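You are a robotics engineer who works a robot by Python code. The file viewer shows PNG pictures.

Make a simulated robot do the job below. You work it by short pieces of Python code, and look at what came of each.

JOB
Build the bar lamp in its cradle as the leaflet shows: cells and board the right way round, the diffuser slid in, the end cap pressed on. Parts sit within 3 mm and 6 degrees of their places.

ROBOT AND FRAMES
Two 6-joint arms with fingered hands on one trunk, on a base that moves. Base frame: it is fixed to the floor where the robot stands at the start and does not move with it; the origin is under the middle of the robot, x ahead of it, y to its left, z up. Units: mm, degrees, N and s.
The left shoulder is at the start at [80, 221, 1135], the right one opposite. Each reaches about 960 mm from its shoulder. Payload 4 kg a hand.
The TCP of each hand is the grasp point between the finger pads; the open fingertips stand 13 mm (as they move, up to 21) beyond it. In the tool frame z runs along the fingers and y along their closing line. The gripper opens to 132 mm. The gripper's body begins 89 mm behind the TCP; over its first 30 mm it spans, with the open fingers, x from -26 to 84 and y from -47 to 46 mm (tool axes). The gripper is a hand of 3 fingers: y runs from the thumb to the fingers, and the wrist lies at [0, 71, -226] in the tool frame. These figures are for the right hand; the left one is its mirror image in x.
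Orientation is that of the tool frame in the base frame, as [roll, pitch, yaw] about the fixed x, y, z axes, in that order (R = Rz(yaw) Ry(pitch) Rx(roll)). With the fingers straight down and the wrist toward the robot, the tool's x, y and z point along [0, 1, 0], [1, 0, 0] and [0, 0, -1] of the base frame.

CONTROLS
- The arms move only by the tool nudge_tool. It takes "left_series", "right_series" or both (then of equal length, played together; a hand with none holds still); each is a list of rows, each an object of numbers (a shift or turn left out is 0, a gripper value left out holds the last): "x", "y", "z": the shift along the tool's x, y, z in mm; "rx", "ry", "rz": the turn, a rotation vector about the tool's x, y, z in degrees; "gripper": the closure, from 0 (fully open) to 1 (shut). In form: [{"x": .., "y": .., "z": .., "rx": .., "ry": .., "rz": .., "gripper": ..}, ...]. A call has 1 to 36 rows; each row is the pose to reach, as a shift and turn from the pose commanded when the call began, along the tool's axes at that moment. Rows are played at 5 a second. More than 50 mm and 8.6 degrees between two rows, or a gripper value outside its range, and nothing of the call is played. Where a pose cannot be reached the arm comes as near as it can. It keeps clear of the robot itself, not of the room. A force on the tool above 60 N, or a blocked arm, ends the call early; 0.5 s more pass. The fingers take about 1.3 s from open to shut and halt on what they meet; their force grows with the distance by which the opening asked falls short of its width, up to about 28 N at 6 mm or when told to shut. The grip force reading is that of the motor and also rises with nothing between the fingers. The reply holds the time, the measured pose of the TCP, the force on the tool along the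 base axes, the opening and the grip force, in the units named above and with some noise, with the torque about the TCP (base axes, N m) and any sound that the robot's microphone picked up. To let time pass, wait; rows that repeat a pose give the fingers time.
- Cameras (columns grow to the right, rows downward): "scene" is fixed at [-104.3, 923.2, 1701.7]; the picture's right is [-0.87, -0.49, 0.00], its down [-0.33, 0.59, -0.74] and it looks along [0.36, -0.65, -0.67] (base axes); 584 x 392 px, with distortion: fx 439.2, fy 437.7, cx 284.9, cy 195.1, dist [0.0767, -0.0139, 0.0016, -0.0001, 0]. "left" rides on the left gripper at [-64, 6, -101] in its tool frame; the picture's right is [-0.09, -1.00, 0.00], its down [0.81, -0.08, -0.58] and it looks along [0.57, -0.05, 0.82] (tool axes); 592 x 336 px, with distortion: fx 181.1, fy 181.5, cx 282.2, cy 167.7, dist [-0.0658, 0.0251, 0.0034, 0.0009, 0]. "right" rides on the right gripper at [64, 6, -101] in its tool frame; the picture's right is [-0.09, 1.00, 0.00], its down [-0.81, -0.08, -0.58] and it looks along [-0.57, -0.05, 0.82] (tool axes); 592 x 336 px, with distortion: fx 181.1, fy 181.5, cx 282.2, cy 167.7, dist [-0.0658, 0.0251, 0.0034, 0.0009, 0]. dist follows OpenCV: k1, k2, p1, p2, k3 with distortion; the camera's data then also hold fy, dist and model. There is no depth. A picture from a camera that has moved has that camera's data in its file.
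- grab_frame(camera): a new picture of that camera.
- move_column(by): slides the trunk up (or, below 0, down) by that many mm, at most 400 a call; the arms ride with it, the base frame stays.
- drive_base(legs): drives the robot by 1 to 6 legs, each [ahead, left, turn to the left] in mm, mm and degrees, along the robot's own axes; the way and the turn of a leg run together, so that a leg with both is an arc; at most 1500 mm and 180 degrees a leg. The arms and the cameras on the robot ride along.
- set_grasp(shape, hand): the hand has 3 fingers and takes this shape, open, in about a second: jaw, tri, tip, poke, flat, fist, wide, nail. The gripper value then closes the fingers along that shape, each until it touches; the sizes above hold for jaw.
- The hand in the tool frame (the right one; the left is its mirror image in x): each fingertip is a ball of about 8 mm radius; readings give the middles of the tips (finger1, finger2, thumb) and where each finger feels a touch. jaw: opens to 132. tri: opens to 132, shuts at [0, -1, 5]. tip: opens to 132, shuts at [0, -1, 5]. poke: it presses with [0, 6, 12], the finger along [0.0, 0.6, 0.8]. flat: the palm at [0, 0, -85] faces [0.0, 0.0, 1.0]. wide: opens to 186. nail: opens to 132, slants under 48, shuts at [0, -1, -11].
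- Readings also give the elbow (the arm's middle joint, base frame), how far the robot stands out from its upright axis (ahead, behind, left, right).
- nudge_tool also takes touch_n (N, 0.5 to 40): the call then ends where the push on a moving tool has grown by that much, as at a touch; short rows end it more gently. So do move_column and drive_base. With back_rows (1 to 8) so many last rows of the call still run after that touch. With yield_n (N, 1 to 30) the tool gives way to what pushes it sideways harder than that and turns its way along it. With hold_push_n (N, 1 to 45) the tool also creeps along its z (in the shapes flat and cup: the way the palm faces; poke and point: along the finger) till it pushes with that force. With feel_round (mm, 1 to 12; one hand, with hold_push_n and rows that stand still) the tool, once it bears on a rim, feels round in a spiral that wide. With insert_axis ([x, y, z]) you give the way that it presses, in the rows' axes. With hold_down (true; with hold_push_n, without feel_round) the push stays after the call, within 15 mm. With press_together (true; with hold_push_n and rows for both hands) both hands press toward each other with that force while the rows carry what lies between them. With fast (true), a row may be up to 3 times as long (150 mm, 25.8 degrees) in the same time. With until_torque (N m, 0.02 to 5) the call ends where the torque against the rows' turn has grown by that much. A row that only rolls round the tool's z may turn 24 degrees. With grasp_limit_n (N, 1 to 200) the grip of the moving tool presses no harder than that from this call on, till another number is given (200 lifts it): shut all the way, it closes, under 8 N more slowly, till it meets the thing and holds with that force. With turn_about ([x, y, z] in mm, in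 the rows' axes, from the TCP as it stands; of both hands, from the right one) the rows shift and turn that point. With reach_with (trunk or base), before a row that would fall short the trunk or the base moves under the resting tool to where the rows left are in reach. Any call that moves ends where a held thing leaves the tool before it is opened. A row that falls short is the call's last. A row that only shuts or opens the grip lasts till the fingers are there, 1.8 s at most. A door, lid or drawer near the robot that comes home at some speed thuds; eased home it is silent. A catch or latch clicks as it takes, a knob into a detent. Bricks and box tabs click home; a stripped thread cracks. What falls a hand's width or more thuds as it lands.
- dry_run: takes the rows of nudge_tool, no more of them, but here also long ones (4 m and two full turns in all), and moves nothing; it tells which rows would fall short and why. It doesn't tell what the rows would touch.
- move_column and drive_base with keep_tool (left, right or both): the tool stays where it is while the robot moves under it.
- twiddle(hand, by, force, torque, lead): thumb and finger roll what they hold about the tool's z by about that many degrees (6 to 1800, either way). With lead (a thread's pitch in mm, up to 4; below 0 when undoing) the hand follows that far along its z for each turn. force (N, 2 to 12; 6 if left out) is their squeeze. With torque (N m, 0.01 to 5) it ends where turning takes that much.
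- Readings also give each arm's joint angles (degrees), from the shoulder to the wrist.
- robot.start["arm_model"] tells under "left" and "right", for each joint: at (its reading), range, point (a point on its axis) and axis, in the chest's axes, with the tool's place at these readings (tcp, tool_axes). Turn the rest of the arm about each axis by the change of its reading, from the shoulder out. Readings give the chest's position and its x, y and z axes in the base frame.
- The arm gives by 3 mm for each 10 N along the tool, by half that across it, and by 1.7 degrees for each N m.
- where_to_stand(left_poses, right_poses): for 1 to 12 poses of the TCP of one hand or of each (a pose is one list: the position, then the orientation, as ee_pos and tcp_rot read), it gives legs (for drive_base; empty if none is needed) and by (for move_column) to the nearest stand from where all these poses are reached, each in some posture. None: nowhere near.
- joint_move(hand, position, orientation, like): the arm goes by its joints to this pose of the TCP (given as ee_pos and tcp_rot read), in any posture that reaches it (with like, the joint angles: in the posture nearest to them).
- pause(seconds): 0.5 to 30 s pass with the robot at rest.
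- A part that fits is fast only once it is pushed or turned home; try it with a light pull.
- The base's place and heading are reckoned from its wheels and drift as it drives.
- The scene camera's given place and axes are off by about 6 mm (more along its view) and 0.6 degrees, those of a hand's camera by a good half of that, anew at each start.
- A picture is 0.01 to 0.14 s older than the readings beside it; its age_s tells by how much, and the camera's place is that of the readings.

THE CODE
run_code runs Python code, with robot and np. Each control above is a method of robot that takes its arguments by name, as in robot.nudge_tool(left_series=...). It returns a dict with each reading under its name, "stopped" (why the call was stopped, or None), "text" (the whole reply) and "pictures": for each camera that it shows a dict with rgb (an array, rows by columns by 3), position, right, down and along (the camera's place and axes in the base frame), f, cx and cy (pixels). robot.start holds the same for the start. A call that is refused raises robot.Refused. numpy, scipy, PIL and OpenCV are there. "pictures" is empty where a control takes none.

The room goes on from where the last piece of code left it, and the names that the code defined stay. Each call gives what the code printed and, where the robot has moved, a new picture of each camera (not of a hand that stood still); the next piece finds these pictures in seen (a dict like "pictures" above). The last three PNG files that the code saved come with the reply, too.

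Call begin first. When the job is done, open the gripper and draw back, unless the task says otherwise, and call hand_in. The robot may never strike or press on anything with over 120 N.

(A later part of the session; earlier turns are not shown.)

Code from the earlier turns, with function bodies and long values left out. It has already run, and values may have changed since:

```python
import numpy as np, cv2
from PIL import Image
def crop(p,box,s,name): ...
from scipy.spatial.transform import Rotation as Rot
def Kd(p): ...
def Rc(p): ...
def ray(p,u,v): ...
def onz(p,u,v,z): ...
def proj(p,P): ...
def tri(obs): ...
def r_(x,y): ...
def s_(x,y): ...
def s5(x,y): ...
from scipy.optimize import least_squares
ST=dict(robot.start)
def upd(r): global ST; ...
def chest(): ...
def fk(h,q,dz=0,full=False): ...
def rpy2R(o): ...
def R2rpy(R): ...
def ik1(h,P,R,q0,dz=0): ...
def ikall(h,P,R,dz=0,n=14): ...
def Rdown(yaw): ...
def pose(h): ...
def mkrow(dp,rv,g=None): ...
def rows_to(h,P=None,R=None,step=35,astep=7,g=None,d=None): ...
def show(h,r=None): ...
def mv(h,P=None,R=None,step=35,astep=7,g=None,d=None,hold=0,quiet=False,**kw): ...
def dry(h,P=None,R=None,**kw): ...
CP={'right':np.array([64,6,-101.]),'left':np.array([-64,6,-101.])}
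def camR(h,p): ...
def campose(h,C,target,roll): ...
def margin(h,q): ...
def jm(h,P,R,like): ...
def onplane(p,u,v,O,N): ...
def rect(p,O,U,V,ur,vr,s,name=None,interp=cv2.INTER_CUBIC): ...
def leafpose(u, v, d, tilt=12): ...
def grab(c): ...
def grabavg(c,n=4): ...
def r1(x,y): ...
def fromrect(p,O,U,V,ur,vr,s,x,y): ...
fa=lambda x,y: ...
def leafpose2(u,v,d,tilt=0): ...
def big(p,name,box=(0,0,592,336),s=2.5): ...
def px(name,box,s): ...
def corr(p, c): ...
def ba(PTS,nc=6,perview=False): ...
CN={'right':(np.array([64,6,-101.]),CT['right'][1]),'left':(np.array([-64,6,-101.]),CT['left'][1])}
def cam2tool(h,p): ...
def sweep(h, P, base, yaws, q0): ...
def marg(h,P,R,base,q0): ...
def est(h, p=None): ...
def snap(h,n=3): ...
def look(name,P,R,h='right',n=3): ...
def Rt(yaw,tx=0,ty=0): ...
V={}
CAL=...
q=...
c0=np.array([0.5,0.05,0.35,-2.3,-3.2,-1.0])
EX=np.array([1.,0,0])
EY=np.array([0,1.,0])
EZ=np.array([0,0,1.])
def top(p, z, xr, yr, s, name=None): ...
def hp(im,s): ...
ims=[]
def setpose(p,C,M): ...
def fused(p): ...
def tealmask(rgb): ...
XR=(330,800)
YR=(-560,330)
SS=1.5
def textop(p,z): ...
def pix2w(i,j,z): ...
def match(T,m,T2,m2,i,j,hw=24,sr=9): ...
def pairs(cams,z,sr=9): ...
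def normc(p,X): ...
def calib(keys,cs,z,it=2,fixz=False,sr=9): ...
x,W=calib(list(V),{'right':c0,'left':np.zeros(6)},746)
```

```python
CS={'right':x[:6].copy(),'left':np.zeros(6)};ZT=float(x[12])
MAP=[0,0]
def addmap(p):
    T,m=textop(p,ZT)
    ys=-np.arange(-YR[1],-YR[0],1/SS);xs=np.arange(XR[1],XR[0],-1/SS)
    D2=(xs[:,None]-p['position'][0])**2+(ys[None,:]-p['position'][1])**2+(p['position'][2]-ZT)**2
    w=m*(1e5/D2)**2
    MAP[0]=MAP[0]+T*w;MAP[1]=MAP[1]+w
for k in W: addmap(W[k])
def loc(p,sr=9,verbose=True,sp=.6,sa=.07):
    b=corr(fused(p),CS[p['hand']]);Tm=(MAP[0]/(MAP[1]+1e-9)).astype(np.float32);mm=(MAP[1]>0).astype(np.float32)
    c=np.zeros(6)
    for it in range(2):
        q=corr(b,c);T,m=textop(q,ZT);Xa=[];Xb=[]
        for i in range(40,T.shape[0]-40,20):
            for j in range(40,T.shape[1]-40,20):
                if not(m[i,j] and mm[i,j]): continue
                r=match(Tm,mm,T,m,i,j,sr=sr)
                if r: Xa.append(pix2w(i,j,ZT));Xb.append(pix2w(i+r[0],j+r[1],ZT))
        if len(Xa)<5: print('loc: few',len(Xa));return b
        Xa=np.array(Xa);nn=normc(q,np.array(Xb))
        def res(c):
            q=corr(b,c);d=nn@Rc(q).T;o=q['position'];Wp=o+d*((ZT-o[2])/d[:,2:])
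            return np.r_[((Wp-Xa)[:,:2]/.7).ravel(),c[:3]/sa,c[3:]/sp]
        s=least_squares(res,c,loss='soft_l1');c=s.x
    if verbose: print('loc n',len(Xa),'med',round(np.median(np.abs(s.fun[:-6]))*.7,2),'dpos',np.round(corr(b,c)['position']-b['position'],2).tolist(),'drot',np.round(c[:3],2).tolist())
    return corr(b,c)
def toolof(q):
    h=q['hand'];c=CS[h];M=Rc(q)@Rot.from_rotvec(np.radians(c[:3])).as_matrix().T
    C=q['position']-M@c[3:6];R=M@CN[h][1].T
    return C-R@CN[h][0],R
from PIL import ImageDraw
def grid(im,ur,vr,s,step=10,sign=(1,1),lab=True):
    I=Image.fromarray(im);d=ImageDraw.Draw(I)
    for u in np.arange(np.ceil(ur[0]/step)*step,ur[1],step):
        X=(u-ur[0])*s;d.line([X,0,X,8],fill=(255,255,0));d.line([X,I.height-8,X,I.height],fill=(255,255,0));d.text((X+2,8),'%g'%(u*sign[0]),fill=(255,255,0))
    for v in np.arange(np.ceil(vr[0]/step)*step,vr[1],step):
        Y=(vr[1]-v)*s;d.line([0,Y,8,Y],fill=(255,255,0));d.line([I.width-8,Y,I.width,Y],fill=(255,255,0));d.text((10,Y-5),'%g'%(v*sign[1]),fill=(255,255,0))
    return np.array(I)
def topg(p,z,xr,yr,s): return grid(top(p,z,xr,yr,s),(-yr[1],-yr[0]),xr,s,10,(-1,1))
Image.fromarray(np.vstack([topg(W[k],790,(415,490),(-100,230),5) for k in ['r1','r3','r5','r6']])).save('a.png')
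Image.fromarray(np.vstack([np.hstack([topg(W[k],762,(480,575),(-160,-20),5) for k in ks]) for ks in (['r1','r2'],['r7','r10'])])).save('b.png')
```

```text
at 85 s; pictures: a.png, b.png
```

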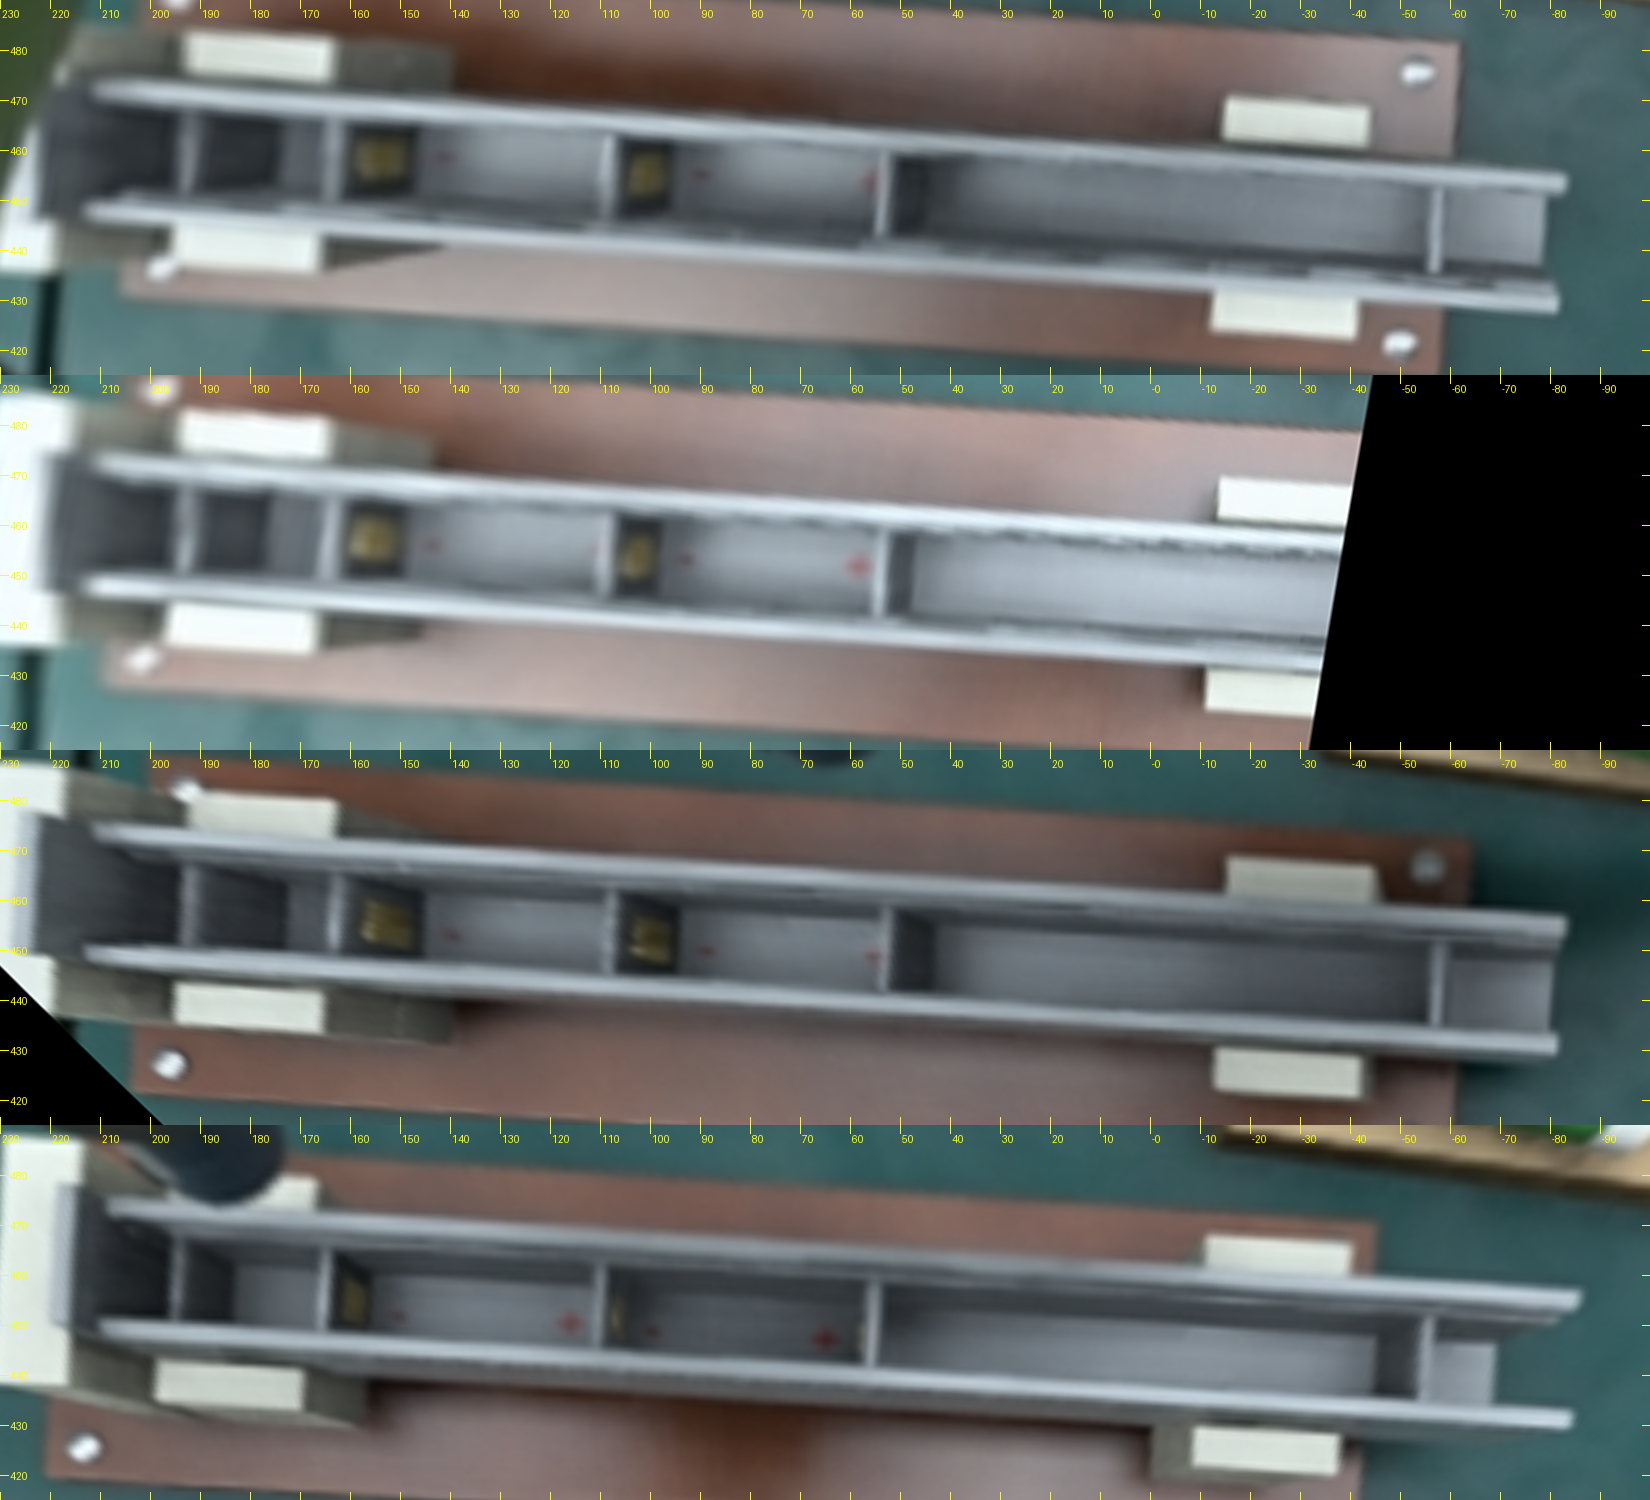

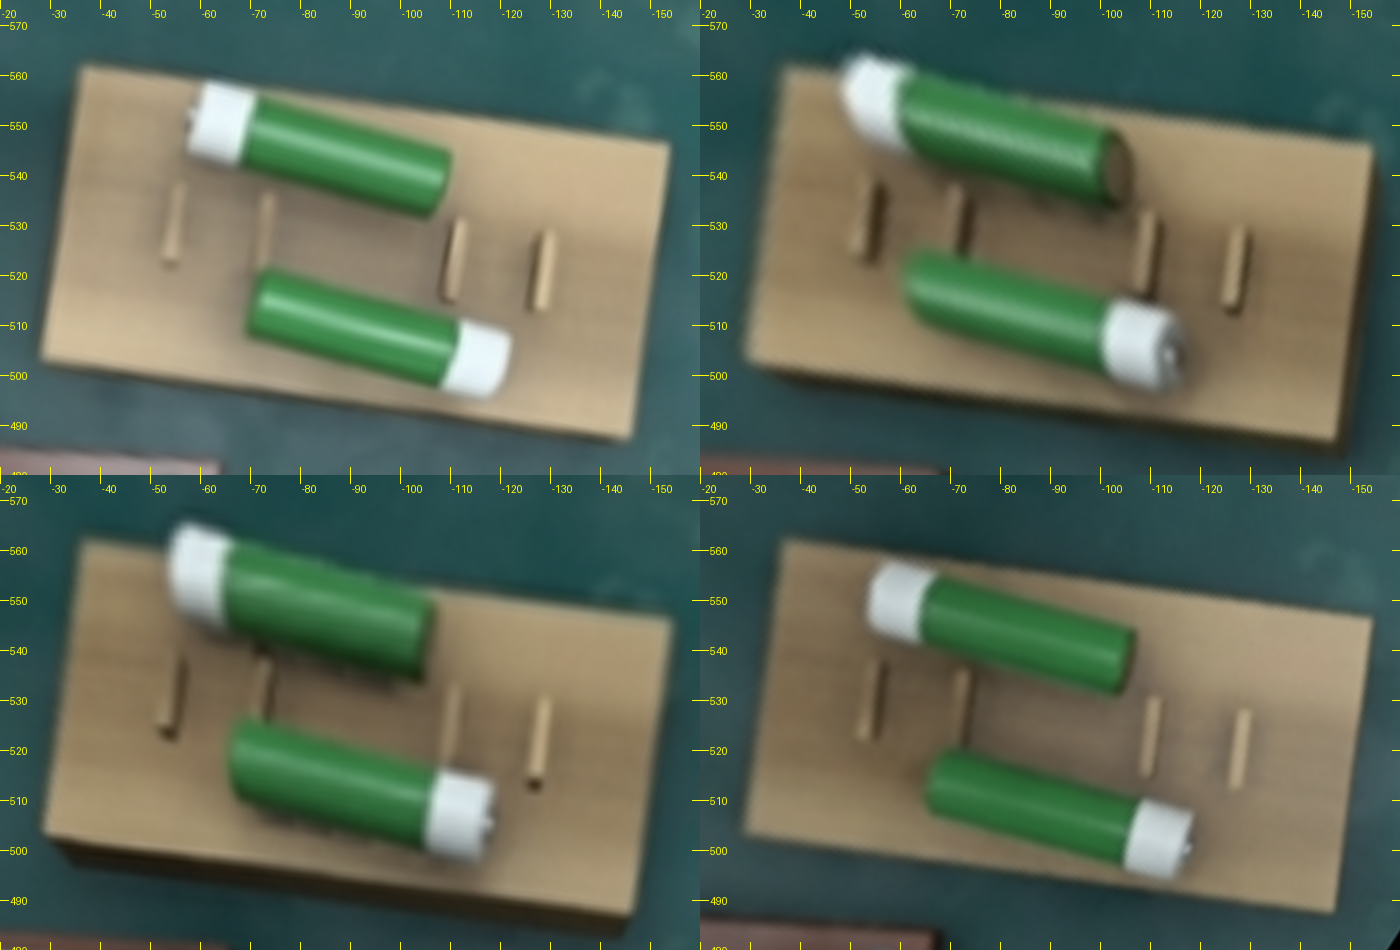

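```python
HYAW=-93.68
HU=np.array([np.sin(np.radians(3.68)),np.cos(np.radians(3.68)),0]);HV=np.cross(HU,EZ);HO=np.array([441.6,-82,0.])
def H(u,v,z): return HO+u*HU+v*HV+z*EZ
def toH(P): d=np.array(P)-HO; return np.array([d@HU,d@HV,d[2]])
print(HV)
q=ST['right_joint angles']
for ty,P in [(-20,H(30,0,880)),(-45,H(30,0,850)),(-70,H(25,0,860))]:
    R=Rt(HYAW,0,ty);print(ty,P+R@CP['right'],ikall('right',P,R,n=8))
```

```text
[ 1.  -0.1  0. ]
-20 [ 431.5 -146.2  953. ] [array([  -7.1,  -12.1,    0. ,  103.8,   10.5,  -48.8, -165.7])]
-45 [ 430.  -168.1  876.2] [array([   8.6,  -10.2,    0. ,   88.1, -124.2,   46.1,  -16.9]), array([  8.7, -10.2,   0. ,  88.1,  55.8, -46.1, 163.1])]
-70 [ 429.7 -173.2  834.4] [array([ 19.4,  -3.5,   0. ,  68.2, -93.7,  60.4, -34. ]), array([ 19.4,  -3.5,   0. ,  68.2,  86.3, -60.4, 146. ])]
at 85 s; pictures: none, as the robot has not moved
```

```python
def topH(p,z,ur,vr,s,g=True):
    im=rect(p,HO+z*EZ,-HU,HV,(-ur[1],-ur[0]),vr,s)
    return grid(im,(-ur[1],-ur[0]),vr,s,10 if s<8 else 5,(-1,1)) if g else im
def xsec(p,ur,vr,zr,s,fr=None):
    # back-project: mean along u of the picture sampled at (u,v,z)
    out=0;us=np.arange(ur[0],ur[1],1.0)
    for u in us:
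        O,Vv=(H(u,0,0),HV) if fr is None else (fr[0]+u*fr[1],fr[2])
        out=out+rect(p,O,Vv,EZ,vr,zr,s).astype(np.float32)
    return grid(np.clip(out/len(us),0,255).astype(np.uint8),vr,zr,s,5)
ims=[xsec(W[k],(72,125),(-20,20),(765,805),10) for k in ['r0','r1','r3','r4','r5','r6','r7','r10']]
Image.fromarray(np.vstack([np.hstack(ims[:4]),np.hstack(ims[4:])])).save('a.png')
import matplotlib; matplotlib.use('Agg'); import matplotlib.pyplot as plt
fig,ax=plt.subplots(3,1,figsize=(14,12))
for a,z in zip(ax,(791,793,795)):
    for k in ['r1','r3','r4','r5','r6','r7','r10']:
        im=topH(W[k],z,(72,125),(-20,20),10,False).mean((1,2))[::-1]
        a.plot(np.linspace(-20,20,len(im)),im/im.max(),label=k+' v=%.0f'%toH(W[k]['position'])[1])
    a.set_title(str(z));a.grid();a.set_xticks(range(-20,21))
ax[0].legend();plt.tight_layout();plt.savefig('b.png');plt.close()
```

```text
Traceback (most recent call last):
  File "code33", line 14, in <module>
    import matplotlib; matplotlib.use('Agg'); import matplotlib.pyplot as plt
    ^^^^^^^^^^^^^^^^^
ModuleNotFoundError: No module named 'matplotlib'
at 85 s; pictures: a.png
```

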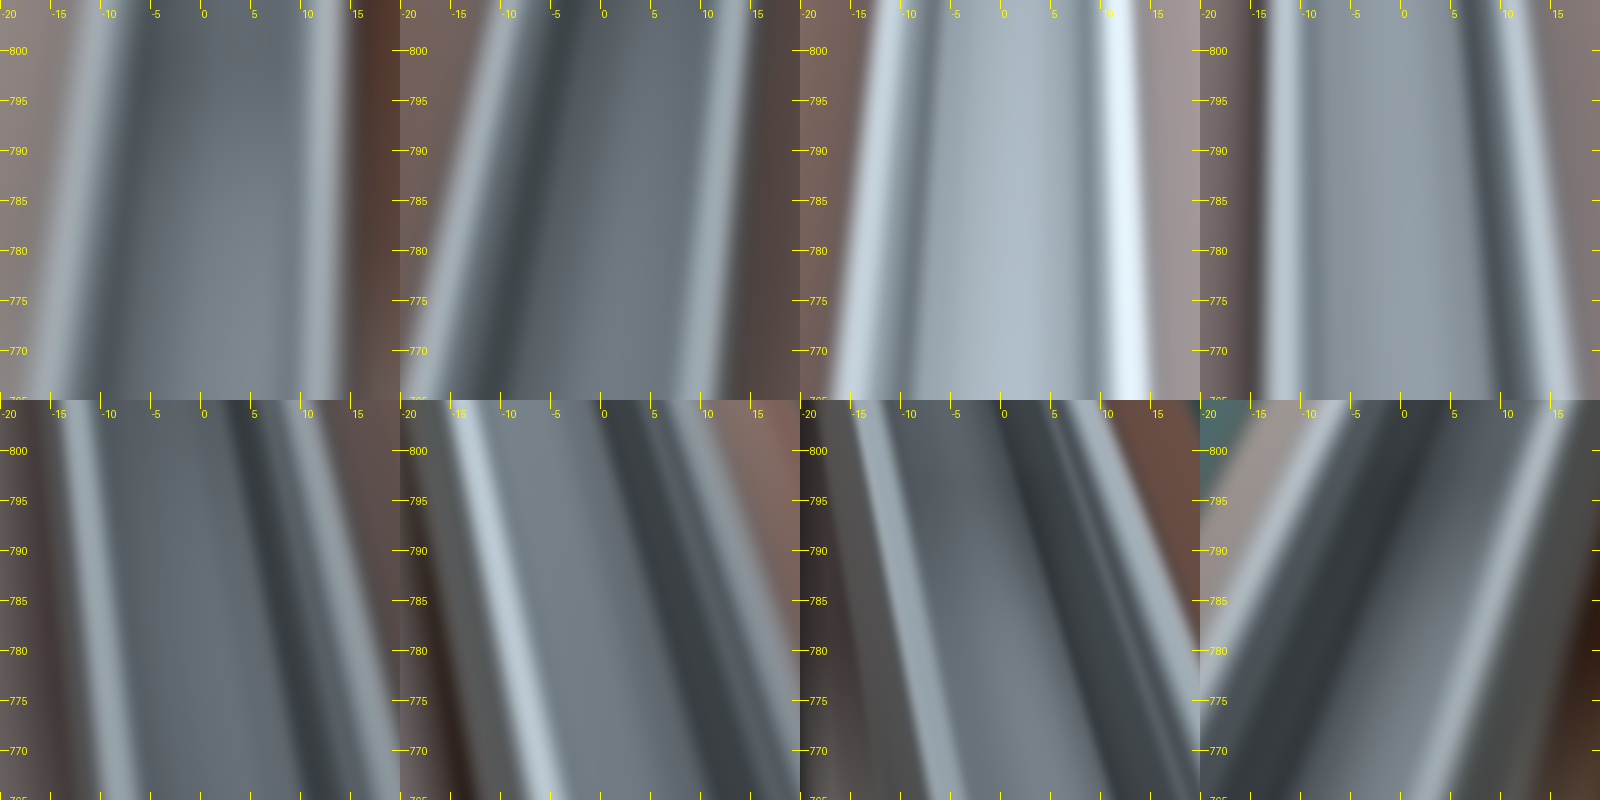

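```python
def railfit(views,ur,z0=795):
    rows=[]
    for p in views:
        im=topH(p,z0,ur,(-20,20),10,False).astype(float).mean((1,2))[::-1];v=np.linspace(-19.9,20,len(im))
        g=np.gradient(cv2.GaussianBlur(im[None],(0,0),2)[0]);cam=toH(p['position'])
        e=[]
        for c in (-11.7,11.7):
            m=(v>c-3.5)&(v<c);a=v[m][g[m].argmax()];m=(v>c)&(v<c+3.5);b=v[m][g[m].argmin()];e+=[a,b]
        rows.append((cam[1],cam[2],e))
    out=[]
    for j in (0,2):
        A=[];b=[]
        for cv_,cz,e in rows:
            m=(e[j]+e[j+1])/2;k=(cv_-m)/(cz-z0);A.append([1,-k]);b.append(m)
        s=np.linalg.lstsq(np.array(A),np.array(b),rcond=None)[0];out.append((round(s[0],2),round(z0+s[1],2)))
    return out,[(round(r[0]),np.round(r[2],1).tolist()) for r in rows]
for ur,ks in [((3,20),['r1','r4','r5','r6','r7','r10']),((72,125),['r1','r3','r4','r5','r6','r7','r10']),((145,185),['r1','r3','r4','r5','r6']),((200,240),['r1','r3','r5','r6'])]:
    print(ur,railfit([W[k] for k in ks],ur))
Image.fromarray(np.vstack([topH(W[k],z,(-15,315),(-20,20),5) for k,z in [('r1',795),('r6',795),('r5',795),('r1',786),('r3',786),('r5',786),('r6',786)]])).save('a.png')
Image.fromarray(np.vstack([np.hstack([topg(W[k],769,(490,570),(-130,-45),7) for k in ks]) for ks in (['r1','r2'],['r7','r10'])])).save('b.png')
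```

```text
(3, 20) ([(np.float64(-11.33), np.float64(794.94)), (np.float64(12.38), np.float64(794.27))], [(30, [-13.0, -9.8, 11.1, 14.0]), (-11, [-13.1, -10.0, 10.8, 14.0]), (-32, [-12.8, -9.5, 10.5, 14.1]), (-50, [-13.2, -9.8, 10.5, 13.8]), (-41, [-12.9, -9.4, 9.9, 13.9]), (66, [-13.4, -9.0, 10.9, 14.1])])
(72, 125) ([(np.float64(-11.58), np.float64(794.66)), (np.float64(12.24), np.float64(794.34))], [(30, [-13.1, -10.0, 10.9, 14.0]), (6, [-13.4, -10.4, 10.5, 13.6]), (-11, [-13.2, -10.2, 10.7, 13.7]), (-32, [-13.0, -10.0, 10.6, 13.8]), (-50, [-13.2, -10.3, 10.1, 13.6]), (-41, [-12.9, -9.8, 10.2, 13.9]), (66, [-12.7, -9.7, 10.8, 14.0])])
(145, 185) ([(np.float64(-11.61), np.float64(794.86)), (np.float64(12.16), np.float64(794.07))], [(30, [-12.8, -9.9, 10.8, 14.0]), (6, [-13.4, -10.5, 9.9, 13.6]), (-11, [-13.3, -10.1, 10.6, 13.7]), (-32, [-13.1, -9.5, 10.6, 13.8]), (-50, [-13.4, -10.1, 10.0, 13.4])])
(200, 240) ([(np.float64(-11.65), np.float64(795.05)), (np.float64(12.09), np.float64(794.42))], [(30, [-13.0, -10.0, 10.5, 14.0]), (6, [-13.5, -10.5, 9.9, 13.8]), (-32, [-13.3, -9.2, 10.5, 13.8]), (-50, [-13.5, -10.2, 10.1, 13.5])])
at 85 s; pictures: a.png, b.png
```

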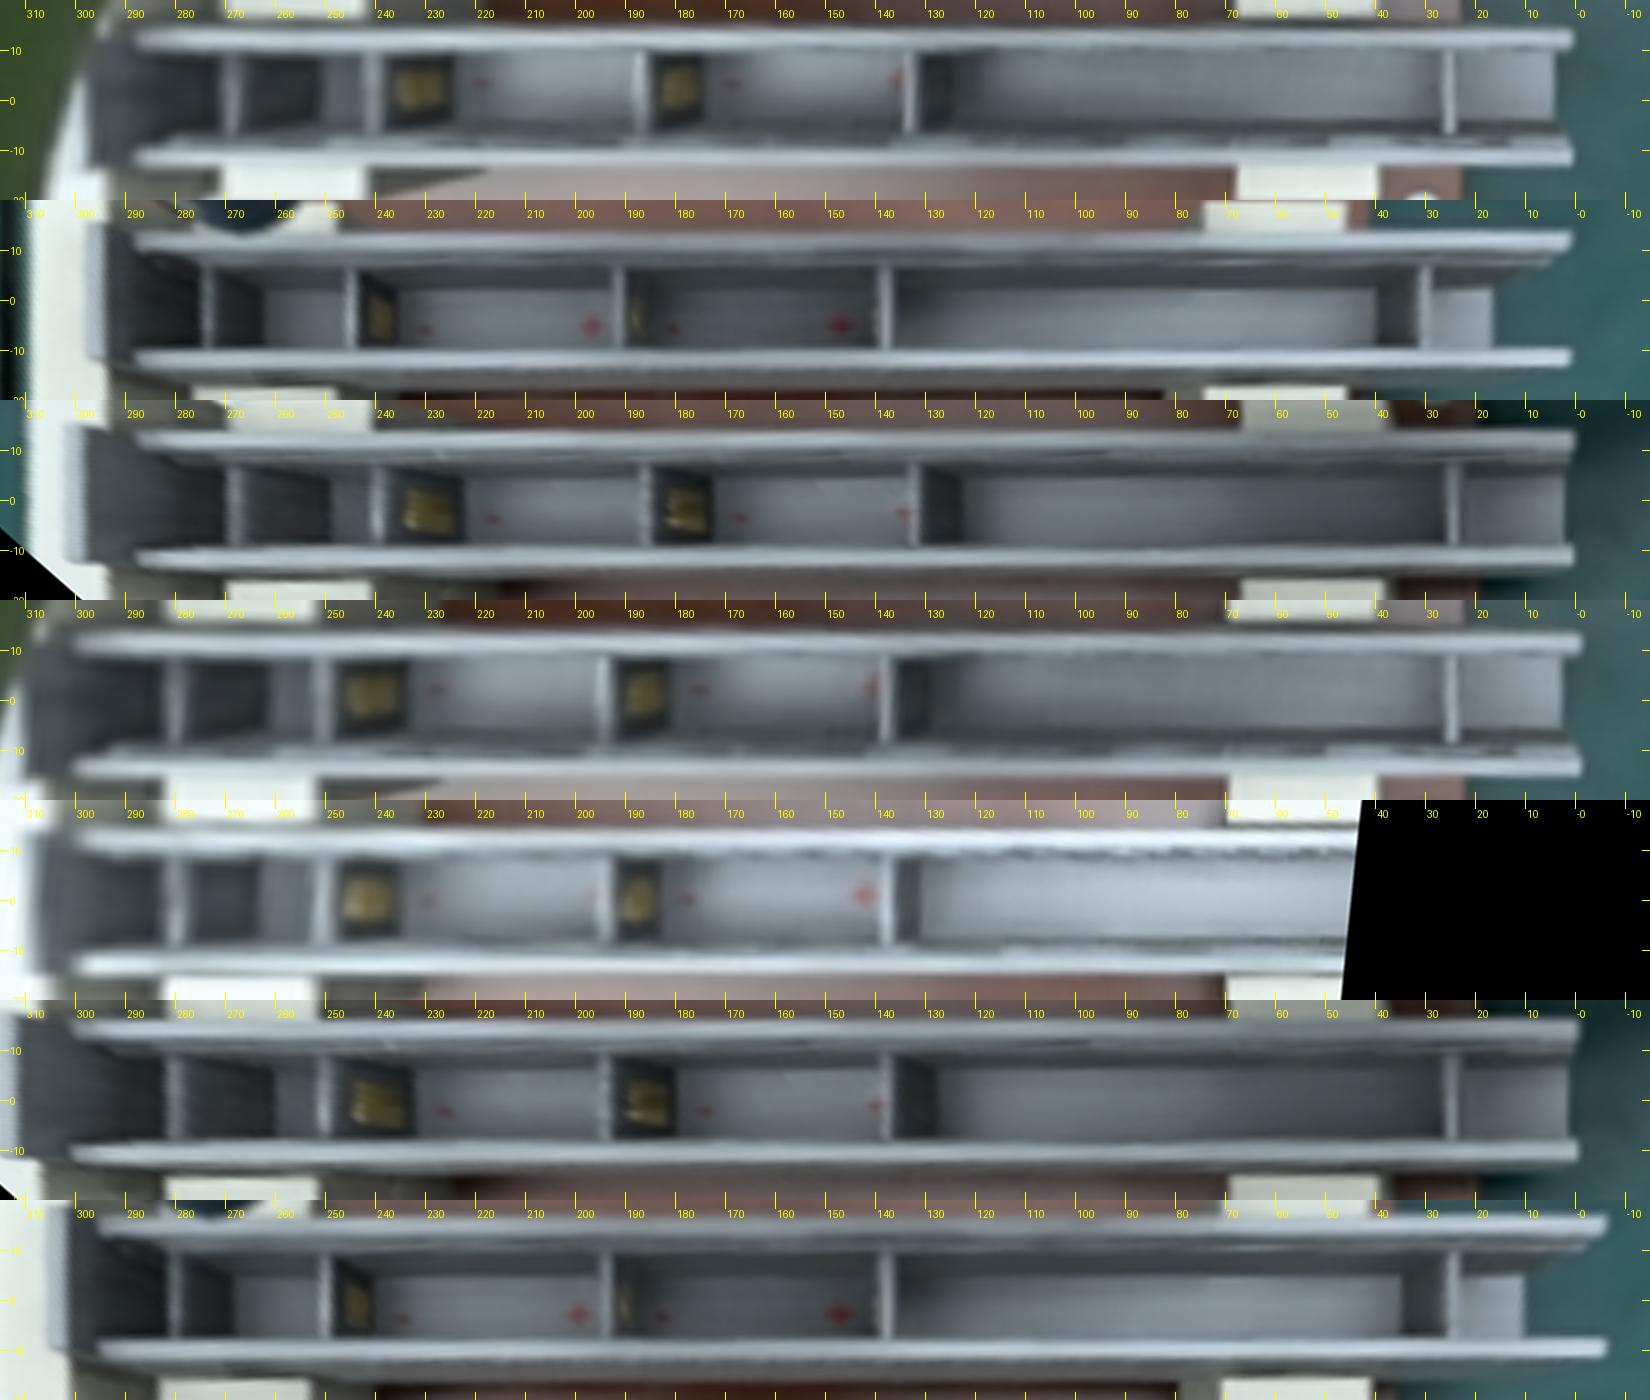

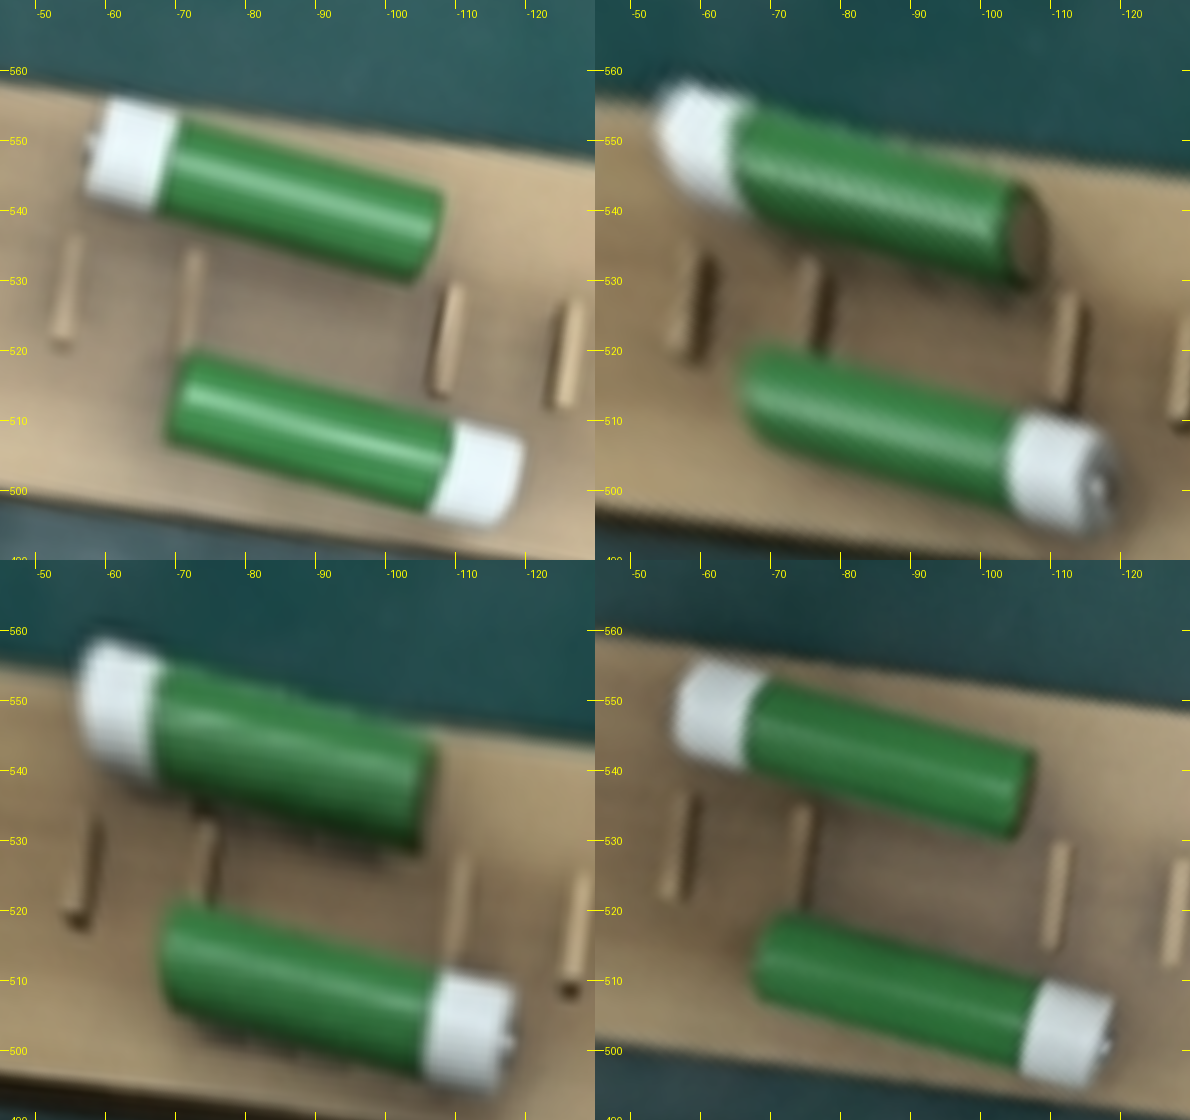

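```python
HO=HO+0.5*HV; ang=np.radians(3.68-0.08); HU=np.array([np.sin(ang),np.cos(ang),0]);HV=np.cross(HU,EZ);HYAW=-93.6
r=mv('right',[470,-60,900],Rt(-104),quiet=True)
def grip(h,g,n=3,**kw):
    r=upd(robot.nudge_tool(**{h+'_series':[{'gripper':float(g)}]*n},**kw)); 
    print(g,'open',ST[h+'_opening'],'force',ST[h+'_grip_force'],ST[h+'_fingertips'],r['stopped'] or '',[l for l in r['text'].split('\n') if l.split(':')[0] not in robot.start]); return r
pics=[]
for sh in ['tip','nail','jaw']:
    upd(robot.set_grasp(shape=sh,hand='right'));print(sh)
    for g in (0.5,0.7,0.8,0.9,1.0):
        r=grip('right',g)
        if g in(0.8,1.0): pics.append(grab('right')['rgb'][60:336,130:470])
Image.fromarray(np.vstack([np.hstack(pics[0::2]),np.hstack(pics[1::2])])).resize((1530,828),Image.BICUBIC).save('a.png')
```

```text
tip
0.5 open 65.5 force 0.0 [[12.8, 41.1, 5.2], [-12.2, 40.8, 6.3], [-0.3, -41.9, 3.4]]  ['left_mean force: [0.1, 0.03, -0.07]', 'right_mean force: [0.03, -0.09, 0.01]', "right joints allow a turn about the tool's z of: [80.0, -20.0]"]
0.7 open 39.6 force 0.1 [[12.3, 27.1, 4.9], [-11.8, 27.7, 5.1], [-0.8, -28.2, 3.6]]  ['left_mean force: [-0.01, 0.12, 0.03]', 'right_mean force: [0.18, 0.1, 0.12]', "right joints allow a turn about the tool's z of: [80.0, -20.0]"]
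0.8 open 26.0 force 0.0 [[12.1, 20.9, 5.3], [-12.1, 20.8, 5.2], [0.6, -21.7, 4.5]]  ['left_mean force: [0.09, 0.24, -0.21]', 'right_mean force: [-0.21, 0.0, 0.1]', "right joints allow a turn about the tool's z of: [80.0, -20.0]"]
0.9 open 13.5 force 0.0 [[11.7, 14.6, 4.8], [-12.1, 14.1, 4.6], [0.4, -15.0, 4.8]]  ['left_mean force: [0.0, -0.22, 0.03]', 'right_mean force: [0.1, 0.24, -0.01]', "right joints allow a turn about the tool's z of: [80.0, -20.0]"]
1.0 open 0.2 force 27.9 [[11.9, 0.7, 2.9], [-12.1, -0.4, 2.9], [-0.5, -0.1, 0.1]]  ['left_mean force: [0.21, 0.2, -0.12]', 'right_mean force: [-0.03, -0.23, 0.08]', "right joints allow a turn about the tool's z of: [80.0, -20.0]"]
nail
0.5 open 66.1 force 0.0 [[11.6, 39.9, 0.3], [-11.9, 40.3, 1.3], [0.2, -41.3, 0.4]]  ['left_mean force: [0.05, -0.02, -0.02]', 'right_mean force: [-0.11, 0.17, 0.01]', "right joints allow a turn about the tool's z of: [80.0, -20.0]"]
0.7 open 39.5 force 0.0 [[12.0, 27.1, -10.9], [-11.5, 28.0, -11.0], [-0.2, -28.4, -12.1]]  ['left_mean force: [-0.18, -0.09, -0.12]', 'right_mean force: [0.15, -0.12, 0.0]', "right joints allow a turn about the tool's z of: [80.0, -20.0]"]
0.8 open 26.1 force 0.1 [[11.8, 21.1, -11.2], [-12.2, 20.7, -9.6], [0.3, -22.0, -11.7]]  ['left_mean force: [0.12, 0.06, -0.11]', 'right_mean force: [-0.04, 0.01, -0.08]', "right joints allow a turn about the tool's z of: [80.0, -20.0]"]
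0.9 open 13.2 force 0.1 [[11.4, 15.2, -11.7], [-12.0, 14.3, -10.7], [0.5, -14.5, -12.6]]  ['left_mean force: [0.15, 0.11, -0.17]', 'right_mean force: [0.06, 0.04, -0.1]', "right joints allow a turn about the tool's z of: [80.0, -20.0]"]
1.0 open 0.1 force 28.1 [[12.0, 1.1, -11.7], [-12.0, 2.0, -13.2], [0.6, -0.9, -15.1]]  ['left_mean force: [0.04, -0.13, 0.14]', 'right_mean force: [0.0, 0.03, -0.09]', "right joints allow a turn about the tool's z of: [80.0, -20.0]"]
jaw
0.5 open 65.0 force 0.0 [[12.2, 41.2, 4.9], [-11.8, 39.2, 5.0], [0.2, -42.4, 4.0]]  ['left_mean force: [-0.08, -0.13, 0.02]', 'right_mean force: [-0.04, 0.05, -0.12]', "right joints allow a turn about the tool's z of: [80.0, -20.0]"]
0.7 open 38.7 force 0.1 [[11.4, 27.6, 4.0], [-11.5, 26.7, 5.9], [-0.4, -29.3, 4.4]]  ['left_mean force: [-0.24, 0.05, -0.1]', 'right_mean force: [0.31, 0.01, 0.08]', "right joints allow a turn about the tool's z of: [80.0, -20.0]"]
0.8 open 26.0 force 0.2 [[12.3, 20.6, 5.0], [-12.7, 20.7, 5.4], [-0.4, -22.4, 3.4]]  ['left_mean force: [-0.01, 0.08, -0.05]', 'right_mean force: [0.15, 0.03, 0.26]', "right joints allow a turn about the tool's z of: [80.0, -20.0]"]
0.9 open 11.9 force 0.0 [[11.7, 13.9, 4.8], [-12.8, 14.2, 4.9], [0.9, -14.9, 3.4]]  ['left_mean force: [-0.07, -0.2, -0.27]', 'right_mean force: [-0.12, -0.05, 0.17]', "right joints allow a turn about the tool's z of: [80.0, -20.0]"]
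1.0 open 0.0 force 28.3 [[12.5, 2.0, 3.3], [-11.9, 0.4, 3.0], [-0.1, 0.7, 0.7]]  ['left_mean force: [0.14, 0.02, 0.0]', 'right_mean force: [0.19, 0.0, -0.08]', "right joints allow a turn about the tool's z of: [80.0, -20.0]"]
at 112 s; pictures: scene, right, a.png
```

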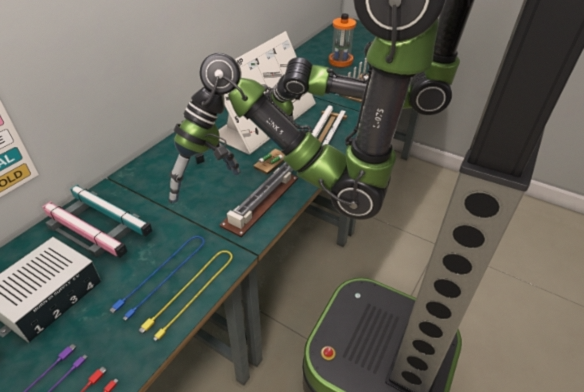

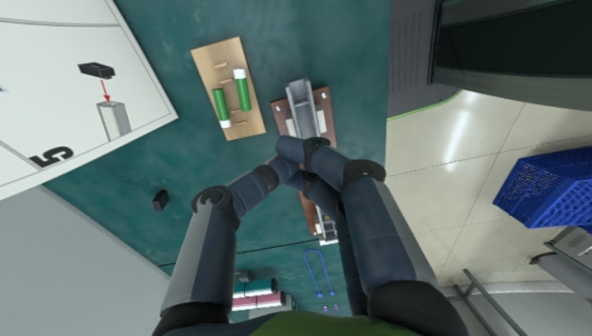

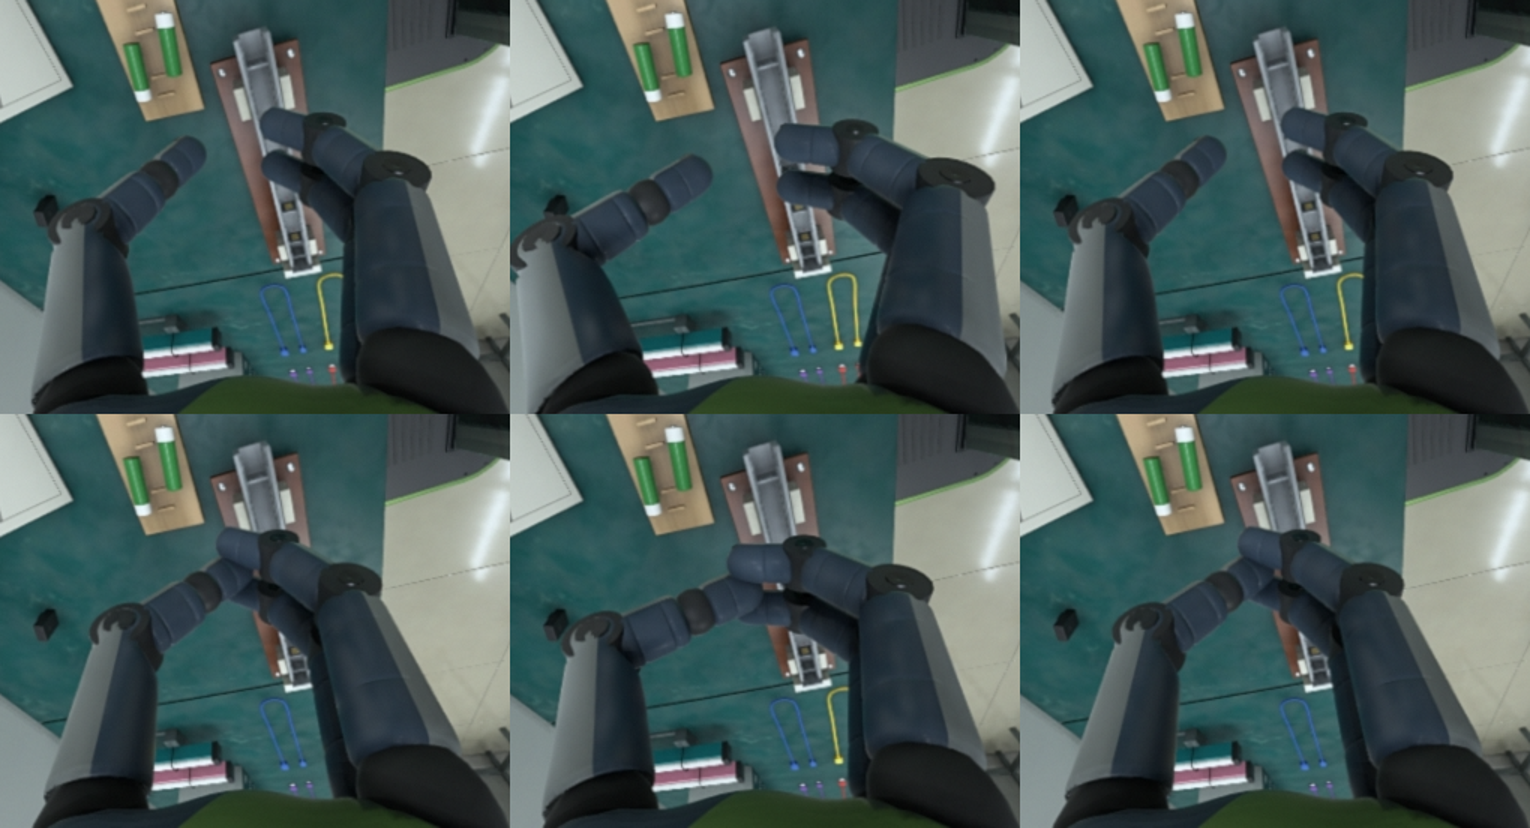

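```python
def toolview(p,x,yr=(-80,80),zr=(-70,25),s=5):
    q=corr(fused(p),CS[p['hand']]);P,R=toolof(q)
    im=rect(q,P+R[:,0]*x,R[:,1],-R[:,2],yr,(-zr[1],-zr[0]),s)
    im=np.clip(255*(im/255.)**.6,0,255).astype(np.uint8)
    I=Image.fromarray(grid(im,yr,(-zr[1],-zr[0]),s,10,(1,-1)));d=ImageDraw.Draw(I)
    for t in p['tips']:
        if abs(t[0]-x)<4:
            X=(t[1]-yr[0])*s;Y=(t[2]-zr[0])*s;d.ellipse([X-8*s,Y-8*s,X+8*s,Y+8*s],outline=(255,0,0))
    return np.array(I)
ims=[]
for g in (0.87,0.6):
    grip('right',g);p=snap('right');ims.append(np.hstack([toolview(p,0),toolview(p,12)]))
Image.fromarray(np.vstack(ims)).save('a.png')
```

```text
0.87 open 17.7 force 0.2 [[12.1, 17.3, 4.7], [-12.0, 17.5, 6.7], [-0.7, -18.3, 3.9]]  ['left_mean force: [-0.14, 0.19, -0.02]', 'right_mean force: [0.17, 0.15, 0.02]', "right joints allow a turn about the tool's z of: [80.0, -20.0]"]
0.6 open 52.5 force 0.0 [[11.7, 33.6, 4.9], [-11.9, 35.2, 6.4], [0.2, -35.2, 4.6]]  ['left_mean force: [-0.18, -0.11, 0.03]', 'right_mean force: [0.17, 0.08, 0.2]', "right joints allow a turn about the tool's z of: [80.0, -20.0]"]
at 117 s; pictures: scene, right, a.png
```

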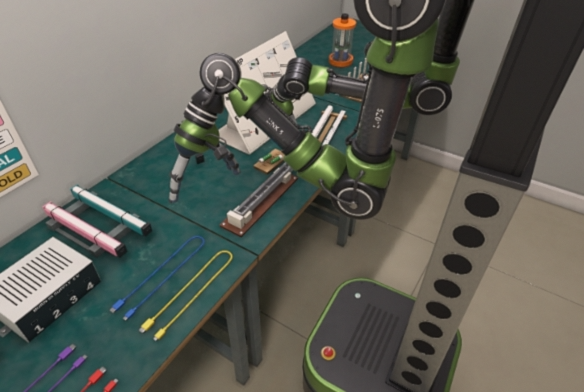

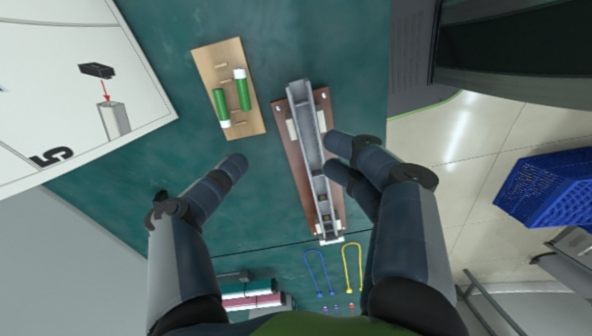

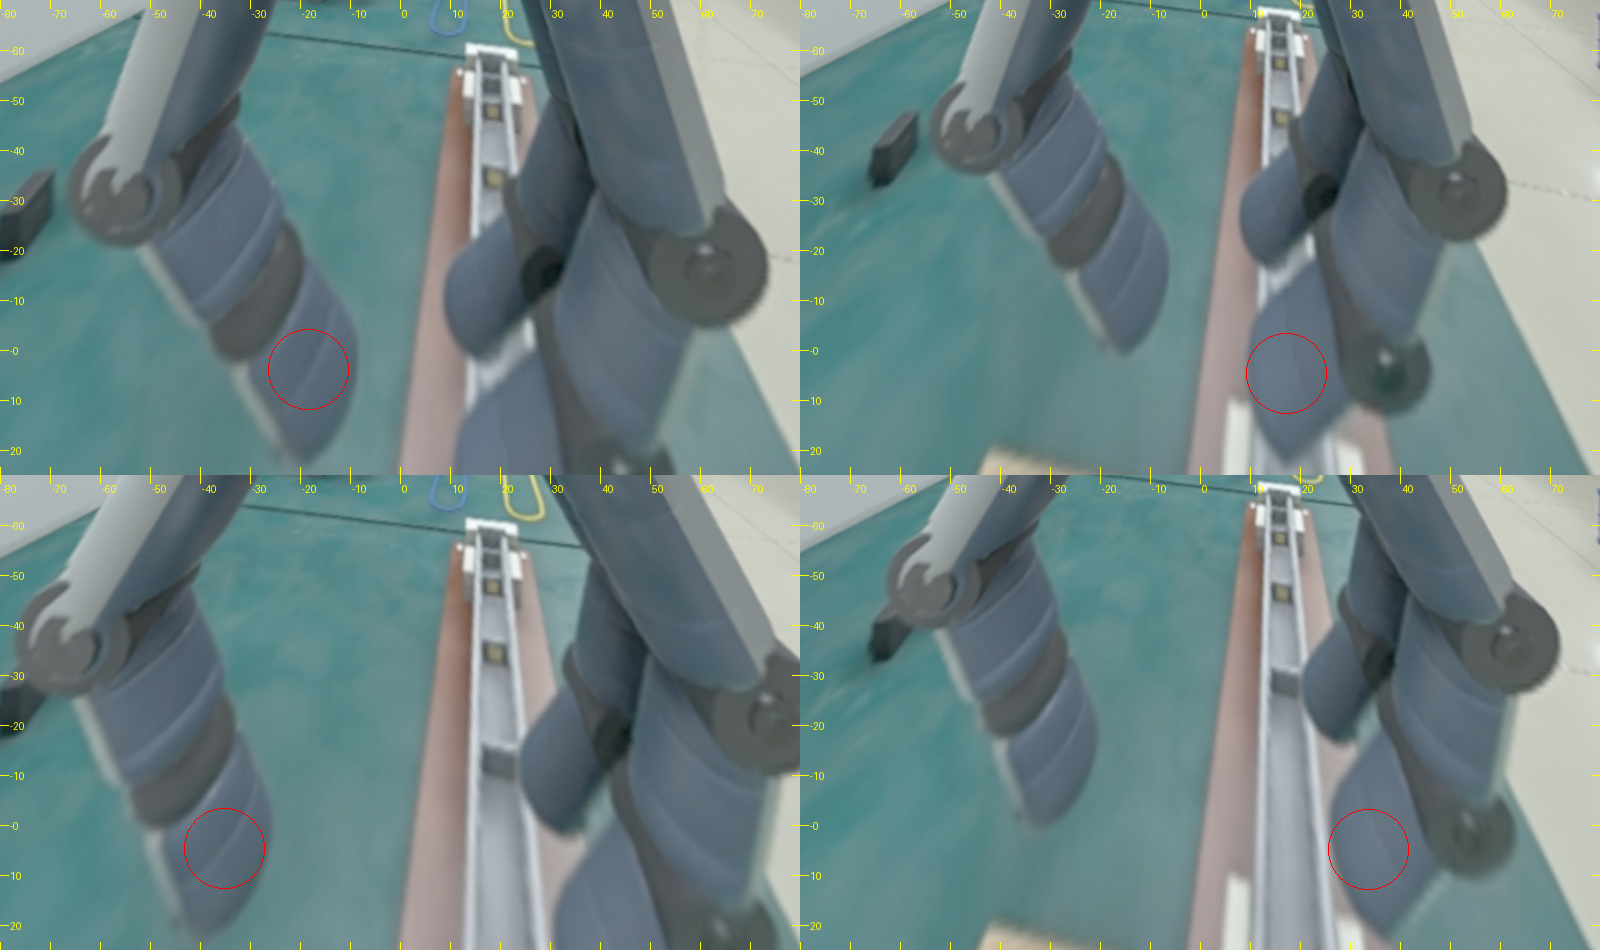

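```python
LAST={}
def see(h='right',n=2,verbose=False,**kw):
    p=snap(h,n);q=loc(p,verbose=verbose,**kw);LAST[h]=q;P,R=toolof(q);q['tool']=(P,R);return q
def rel(h,P,R,Pc,Rcur,step=25,astep=6,g=None,hold=1,frac=1.0,**kw):
    dp=Rcur.T@(np.array(P)-Pc)*frac;rv=np.degrees(Rot.from_matrix(Rcur.T@R).as_rotvec())*frac
    n=max(1,int(np.ceil(max(np.linalg.norm(dp)/step,np.linalg.norm(rv)/astep))))
    rows=[mkrow(dp*i/n,rv*i/n,g) for i in range(1,n+1)];rows+=[rows[-1]]*hold
    r=upd(robot.nudge_tool(**{h+'_series':rows},**kw))
    ex=[l for l in r['text'].split('\n') if l.split(':')[0] not in robot.start and 'mean force' not in l and 'joints allow' not in l]
    if r['stopped'] or ex: print('  !',r['stopped'],ex)
    return r
def err(P,R,q):
    return np.array(P)-q['tool'][0],np.degrees(Rot.from_matrix(R@q['tool'][1].T).as_rotvec())
def f2(a): return np.round(np.array(a,float),2).tolist()
def servo(h,P,R,tol=.4,atol=.2,it=5,q=None,**kw):
    q=q or see(h)
    for i in range(it):
        e,a=err(P,R,q);print('  err',f2(e),f2(a),'F',ST[h+'_ft_force'])
        if np.abs(e).max()<tol and np.abs(a).max()<atol: return q
        r=rel(h,P,R,*q['tool'],**kw);q=see(h)
        if r['stopped']: break
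    e,a=err(P,R,q);print('  end',f2(e),f2(a),'F',ST[h+'_ft_force']);return q
def meanF(r,h):
    for l in r['text'].split('\n'):
        if l.startswith(h+'_mean force'): return np.array(eval(l.split(':')[1]))
def force(h,s=1.0):
    r=upd(robot.pause(seconds=s));return meanF(r,h)
grip('right',0.87)
R=Rt(-104)
mv('right',[560,50,830],R,quiet=True)
q=servo('right',[560,50,772],R)
r=rel('right',[560,50,757],R,*q['tool'],step=1.0,touch_n=2)
print(force('right'));q=see(verbose=True);print(f2(q['tool'][0]),ST['right_fingertips']);print(r['text'])
```

```text
0.87 open 17.4 force 0.0 [[11.6, 16.3, 5.2], [-12.5, 16.6, 5.2], [-0.6, -17.2, 4.5]]  ['left_mean force: [-0.29, 0.17, -0.02]', 'right_mean force: [0.19, 0.01, -0.15]', "right joints allow a turn about the tool's z of: [80.0, -20.0]"]
  err [-0.27, 3.0, -58.99] [0.21, 0.13, -0.31] F [1.1, -1.0, -0.7]
  err [-1.77, 0.0, 0.68] [0.04, 0.34, 0.13] F [0.4, 0.3, 0.7]
  err [-0.59, -0.74, -0.65] [-0.15, -0.34, -0.23] F [0.0, 0.4, -0.1]
  err [-0.04, -0.46, 0.14] [0.12, 0.35, 0.22] F [-1.1, -0.4, -0.3]
  err [-0.13, 0.08, 1.19] [-0.02, -0.36, -0.16] F [0.5, -0.1, 0.4]
  end [-0.34, -0.06, -0.03] [-0.28, 0.03, -0.19] F [-0.5, -0.1, -0.2]
  ! stopped in row 10 (right hand): the force on the tool changed by as much as was asked; the commanded pose now lies on the row's line, as far along as the tool got ["stopped in row 10 (right hand): the force on the tool changed by as much as was asked; the commanded pose now lies on the row's line, as far along as the tool got"]
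[-0.  -0.1 -0. ]
loc n 70 med 0.15 dpos [-0.4, 1.15, 0.47] drot [0.0, -0.0, -0.05]
[560.34, 50.95, 765.01] [[11.9, 16.5, 5.2], [-12.5, 16.9, 5.6], [-0.4, -17.9, 4.4]]
time_s: 125.9
left_ee_pos: [397.9, 390.3, 1080.3]
left_tcp_rot: [179.9, 0.1, -20.0]
left_ft_force: [0.4, 1.0, -0.2]
left_ft_torque: [-0.01, -0.01, -0.02]
left_opening: 131.7
left_grip_force: 0.0
left_shape: jaw
left_fingertips: [[-12.1, 74.6, 5.2], [12.6, 73.4, 4.8], [-1.2, -75.0, 4.8]]
left_joint angles: [8.1, -3.3, 0.0, 133.0, -35.8, -104.7, -135.2]
left_elbow: [85.1, 282.3, 1119.8]
right_ee_pos: [561.0, 50.3, 764.9]
right_tcp_rot: [-179.9, -0.2, -104.4]
right_ft_force: [0.4, -0.5, 0.4]
right_ft_torque: [-0.03, 0.0, 0.02]
right_opening: 18.1
right_grip_force: 0.1
right_shape: jaw
right_fingertips: [[11.9, 16.5, 5.2], [-12.5, 16.9, 5.6], [-0.4, -17.9, 4.4]]
right_joint angles: [-28.7, 23.3, 0.0, 42.8, -41.0, -42.3, -111.9]
right_elbow: [231.9, -73.2, 1166.9]
right joints allow a turn about the tool's z of: [30.0, -30.0]
trunk travel left (down, up): [-747.0, 93.0]
robot x, y, heading: [-11.0, 57.2, 0.1]
stands out: [634.0, 290.0, 415.0, 317.0]
chest position: [-8.0, 60.7, 1494.1]
chest axes: [[1.0, -0.0009, -0.0022], [0.0009, 1.0, -0.0007], [0.0022, 0.0007, 1.0]]
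stopped in row 10 (right hand): the force on the tool changed by as much as was asked; the commanded pose now lies on the row's line, as far along as the tool got
at 127 s; pictures: scene, right
```

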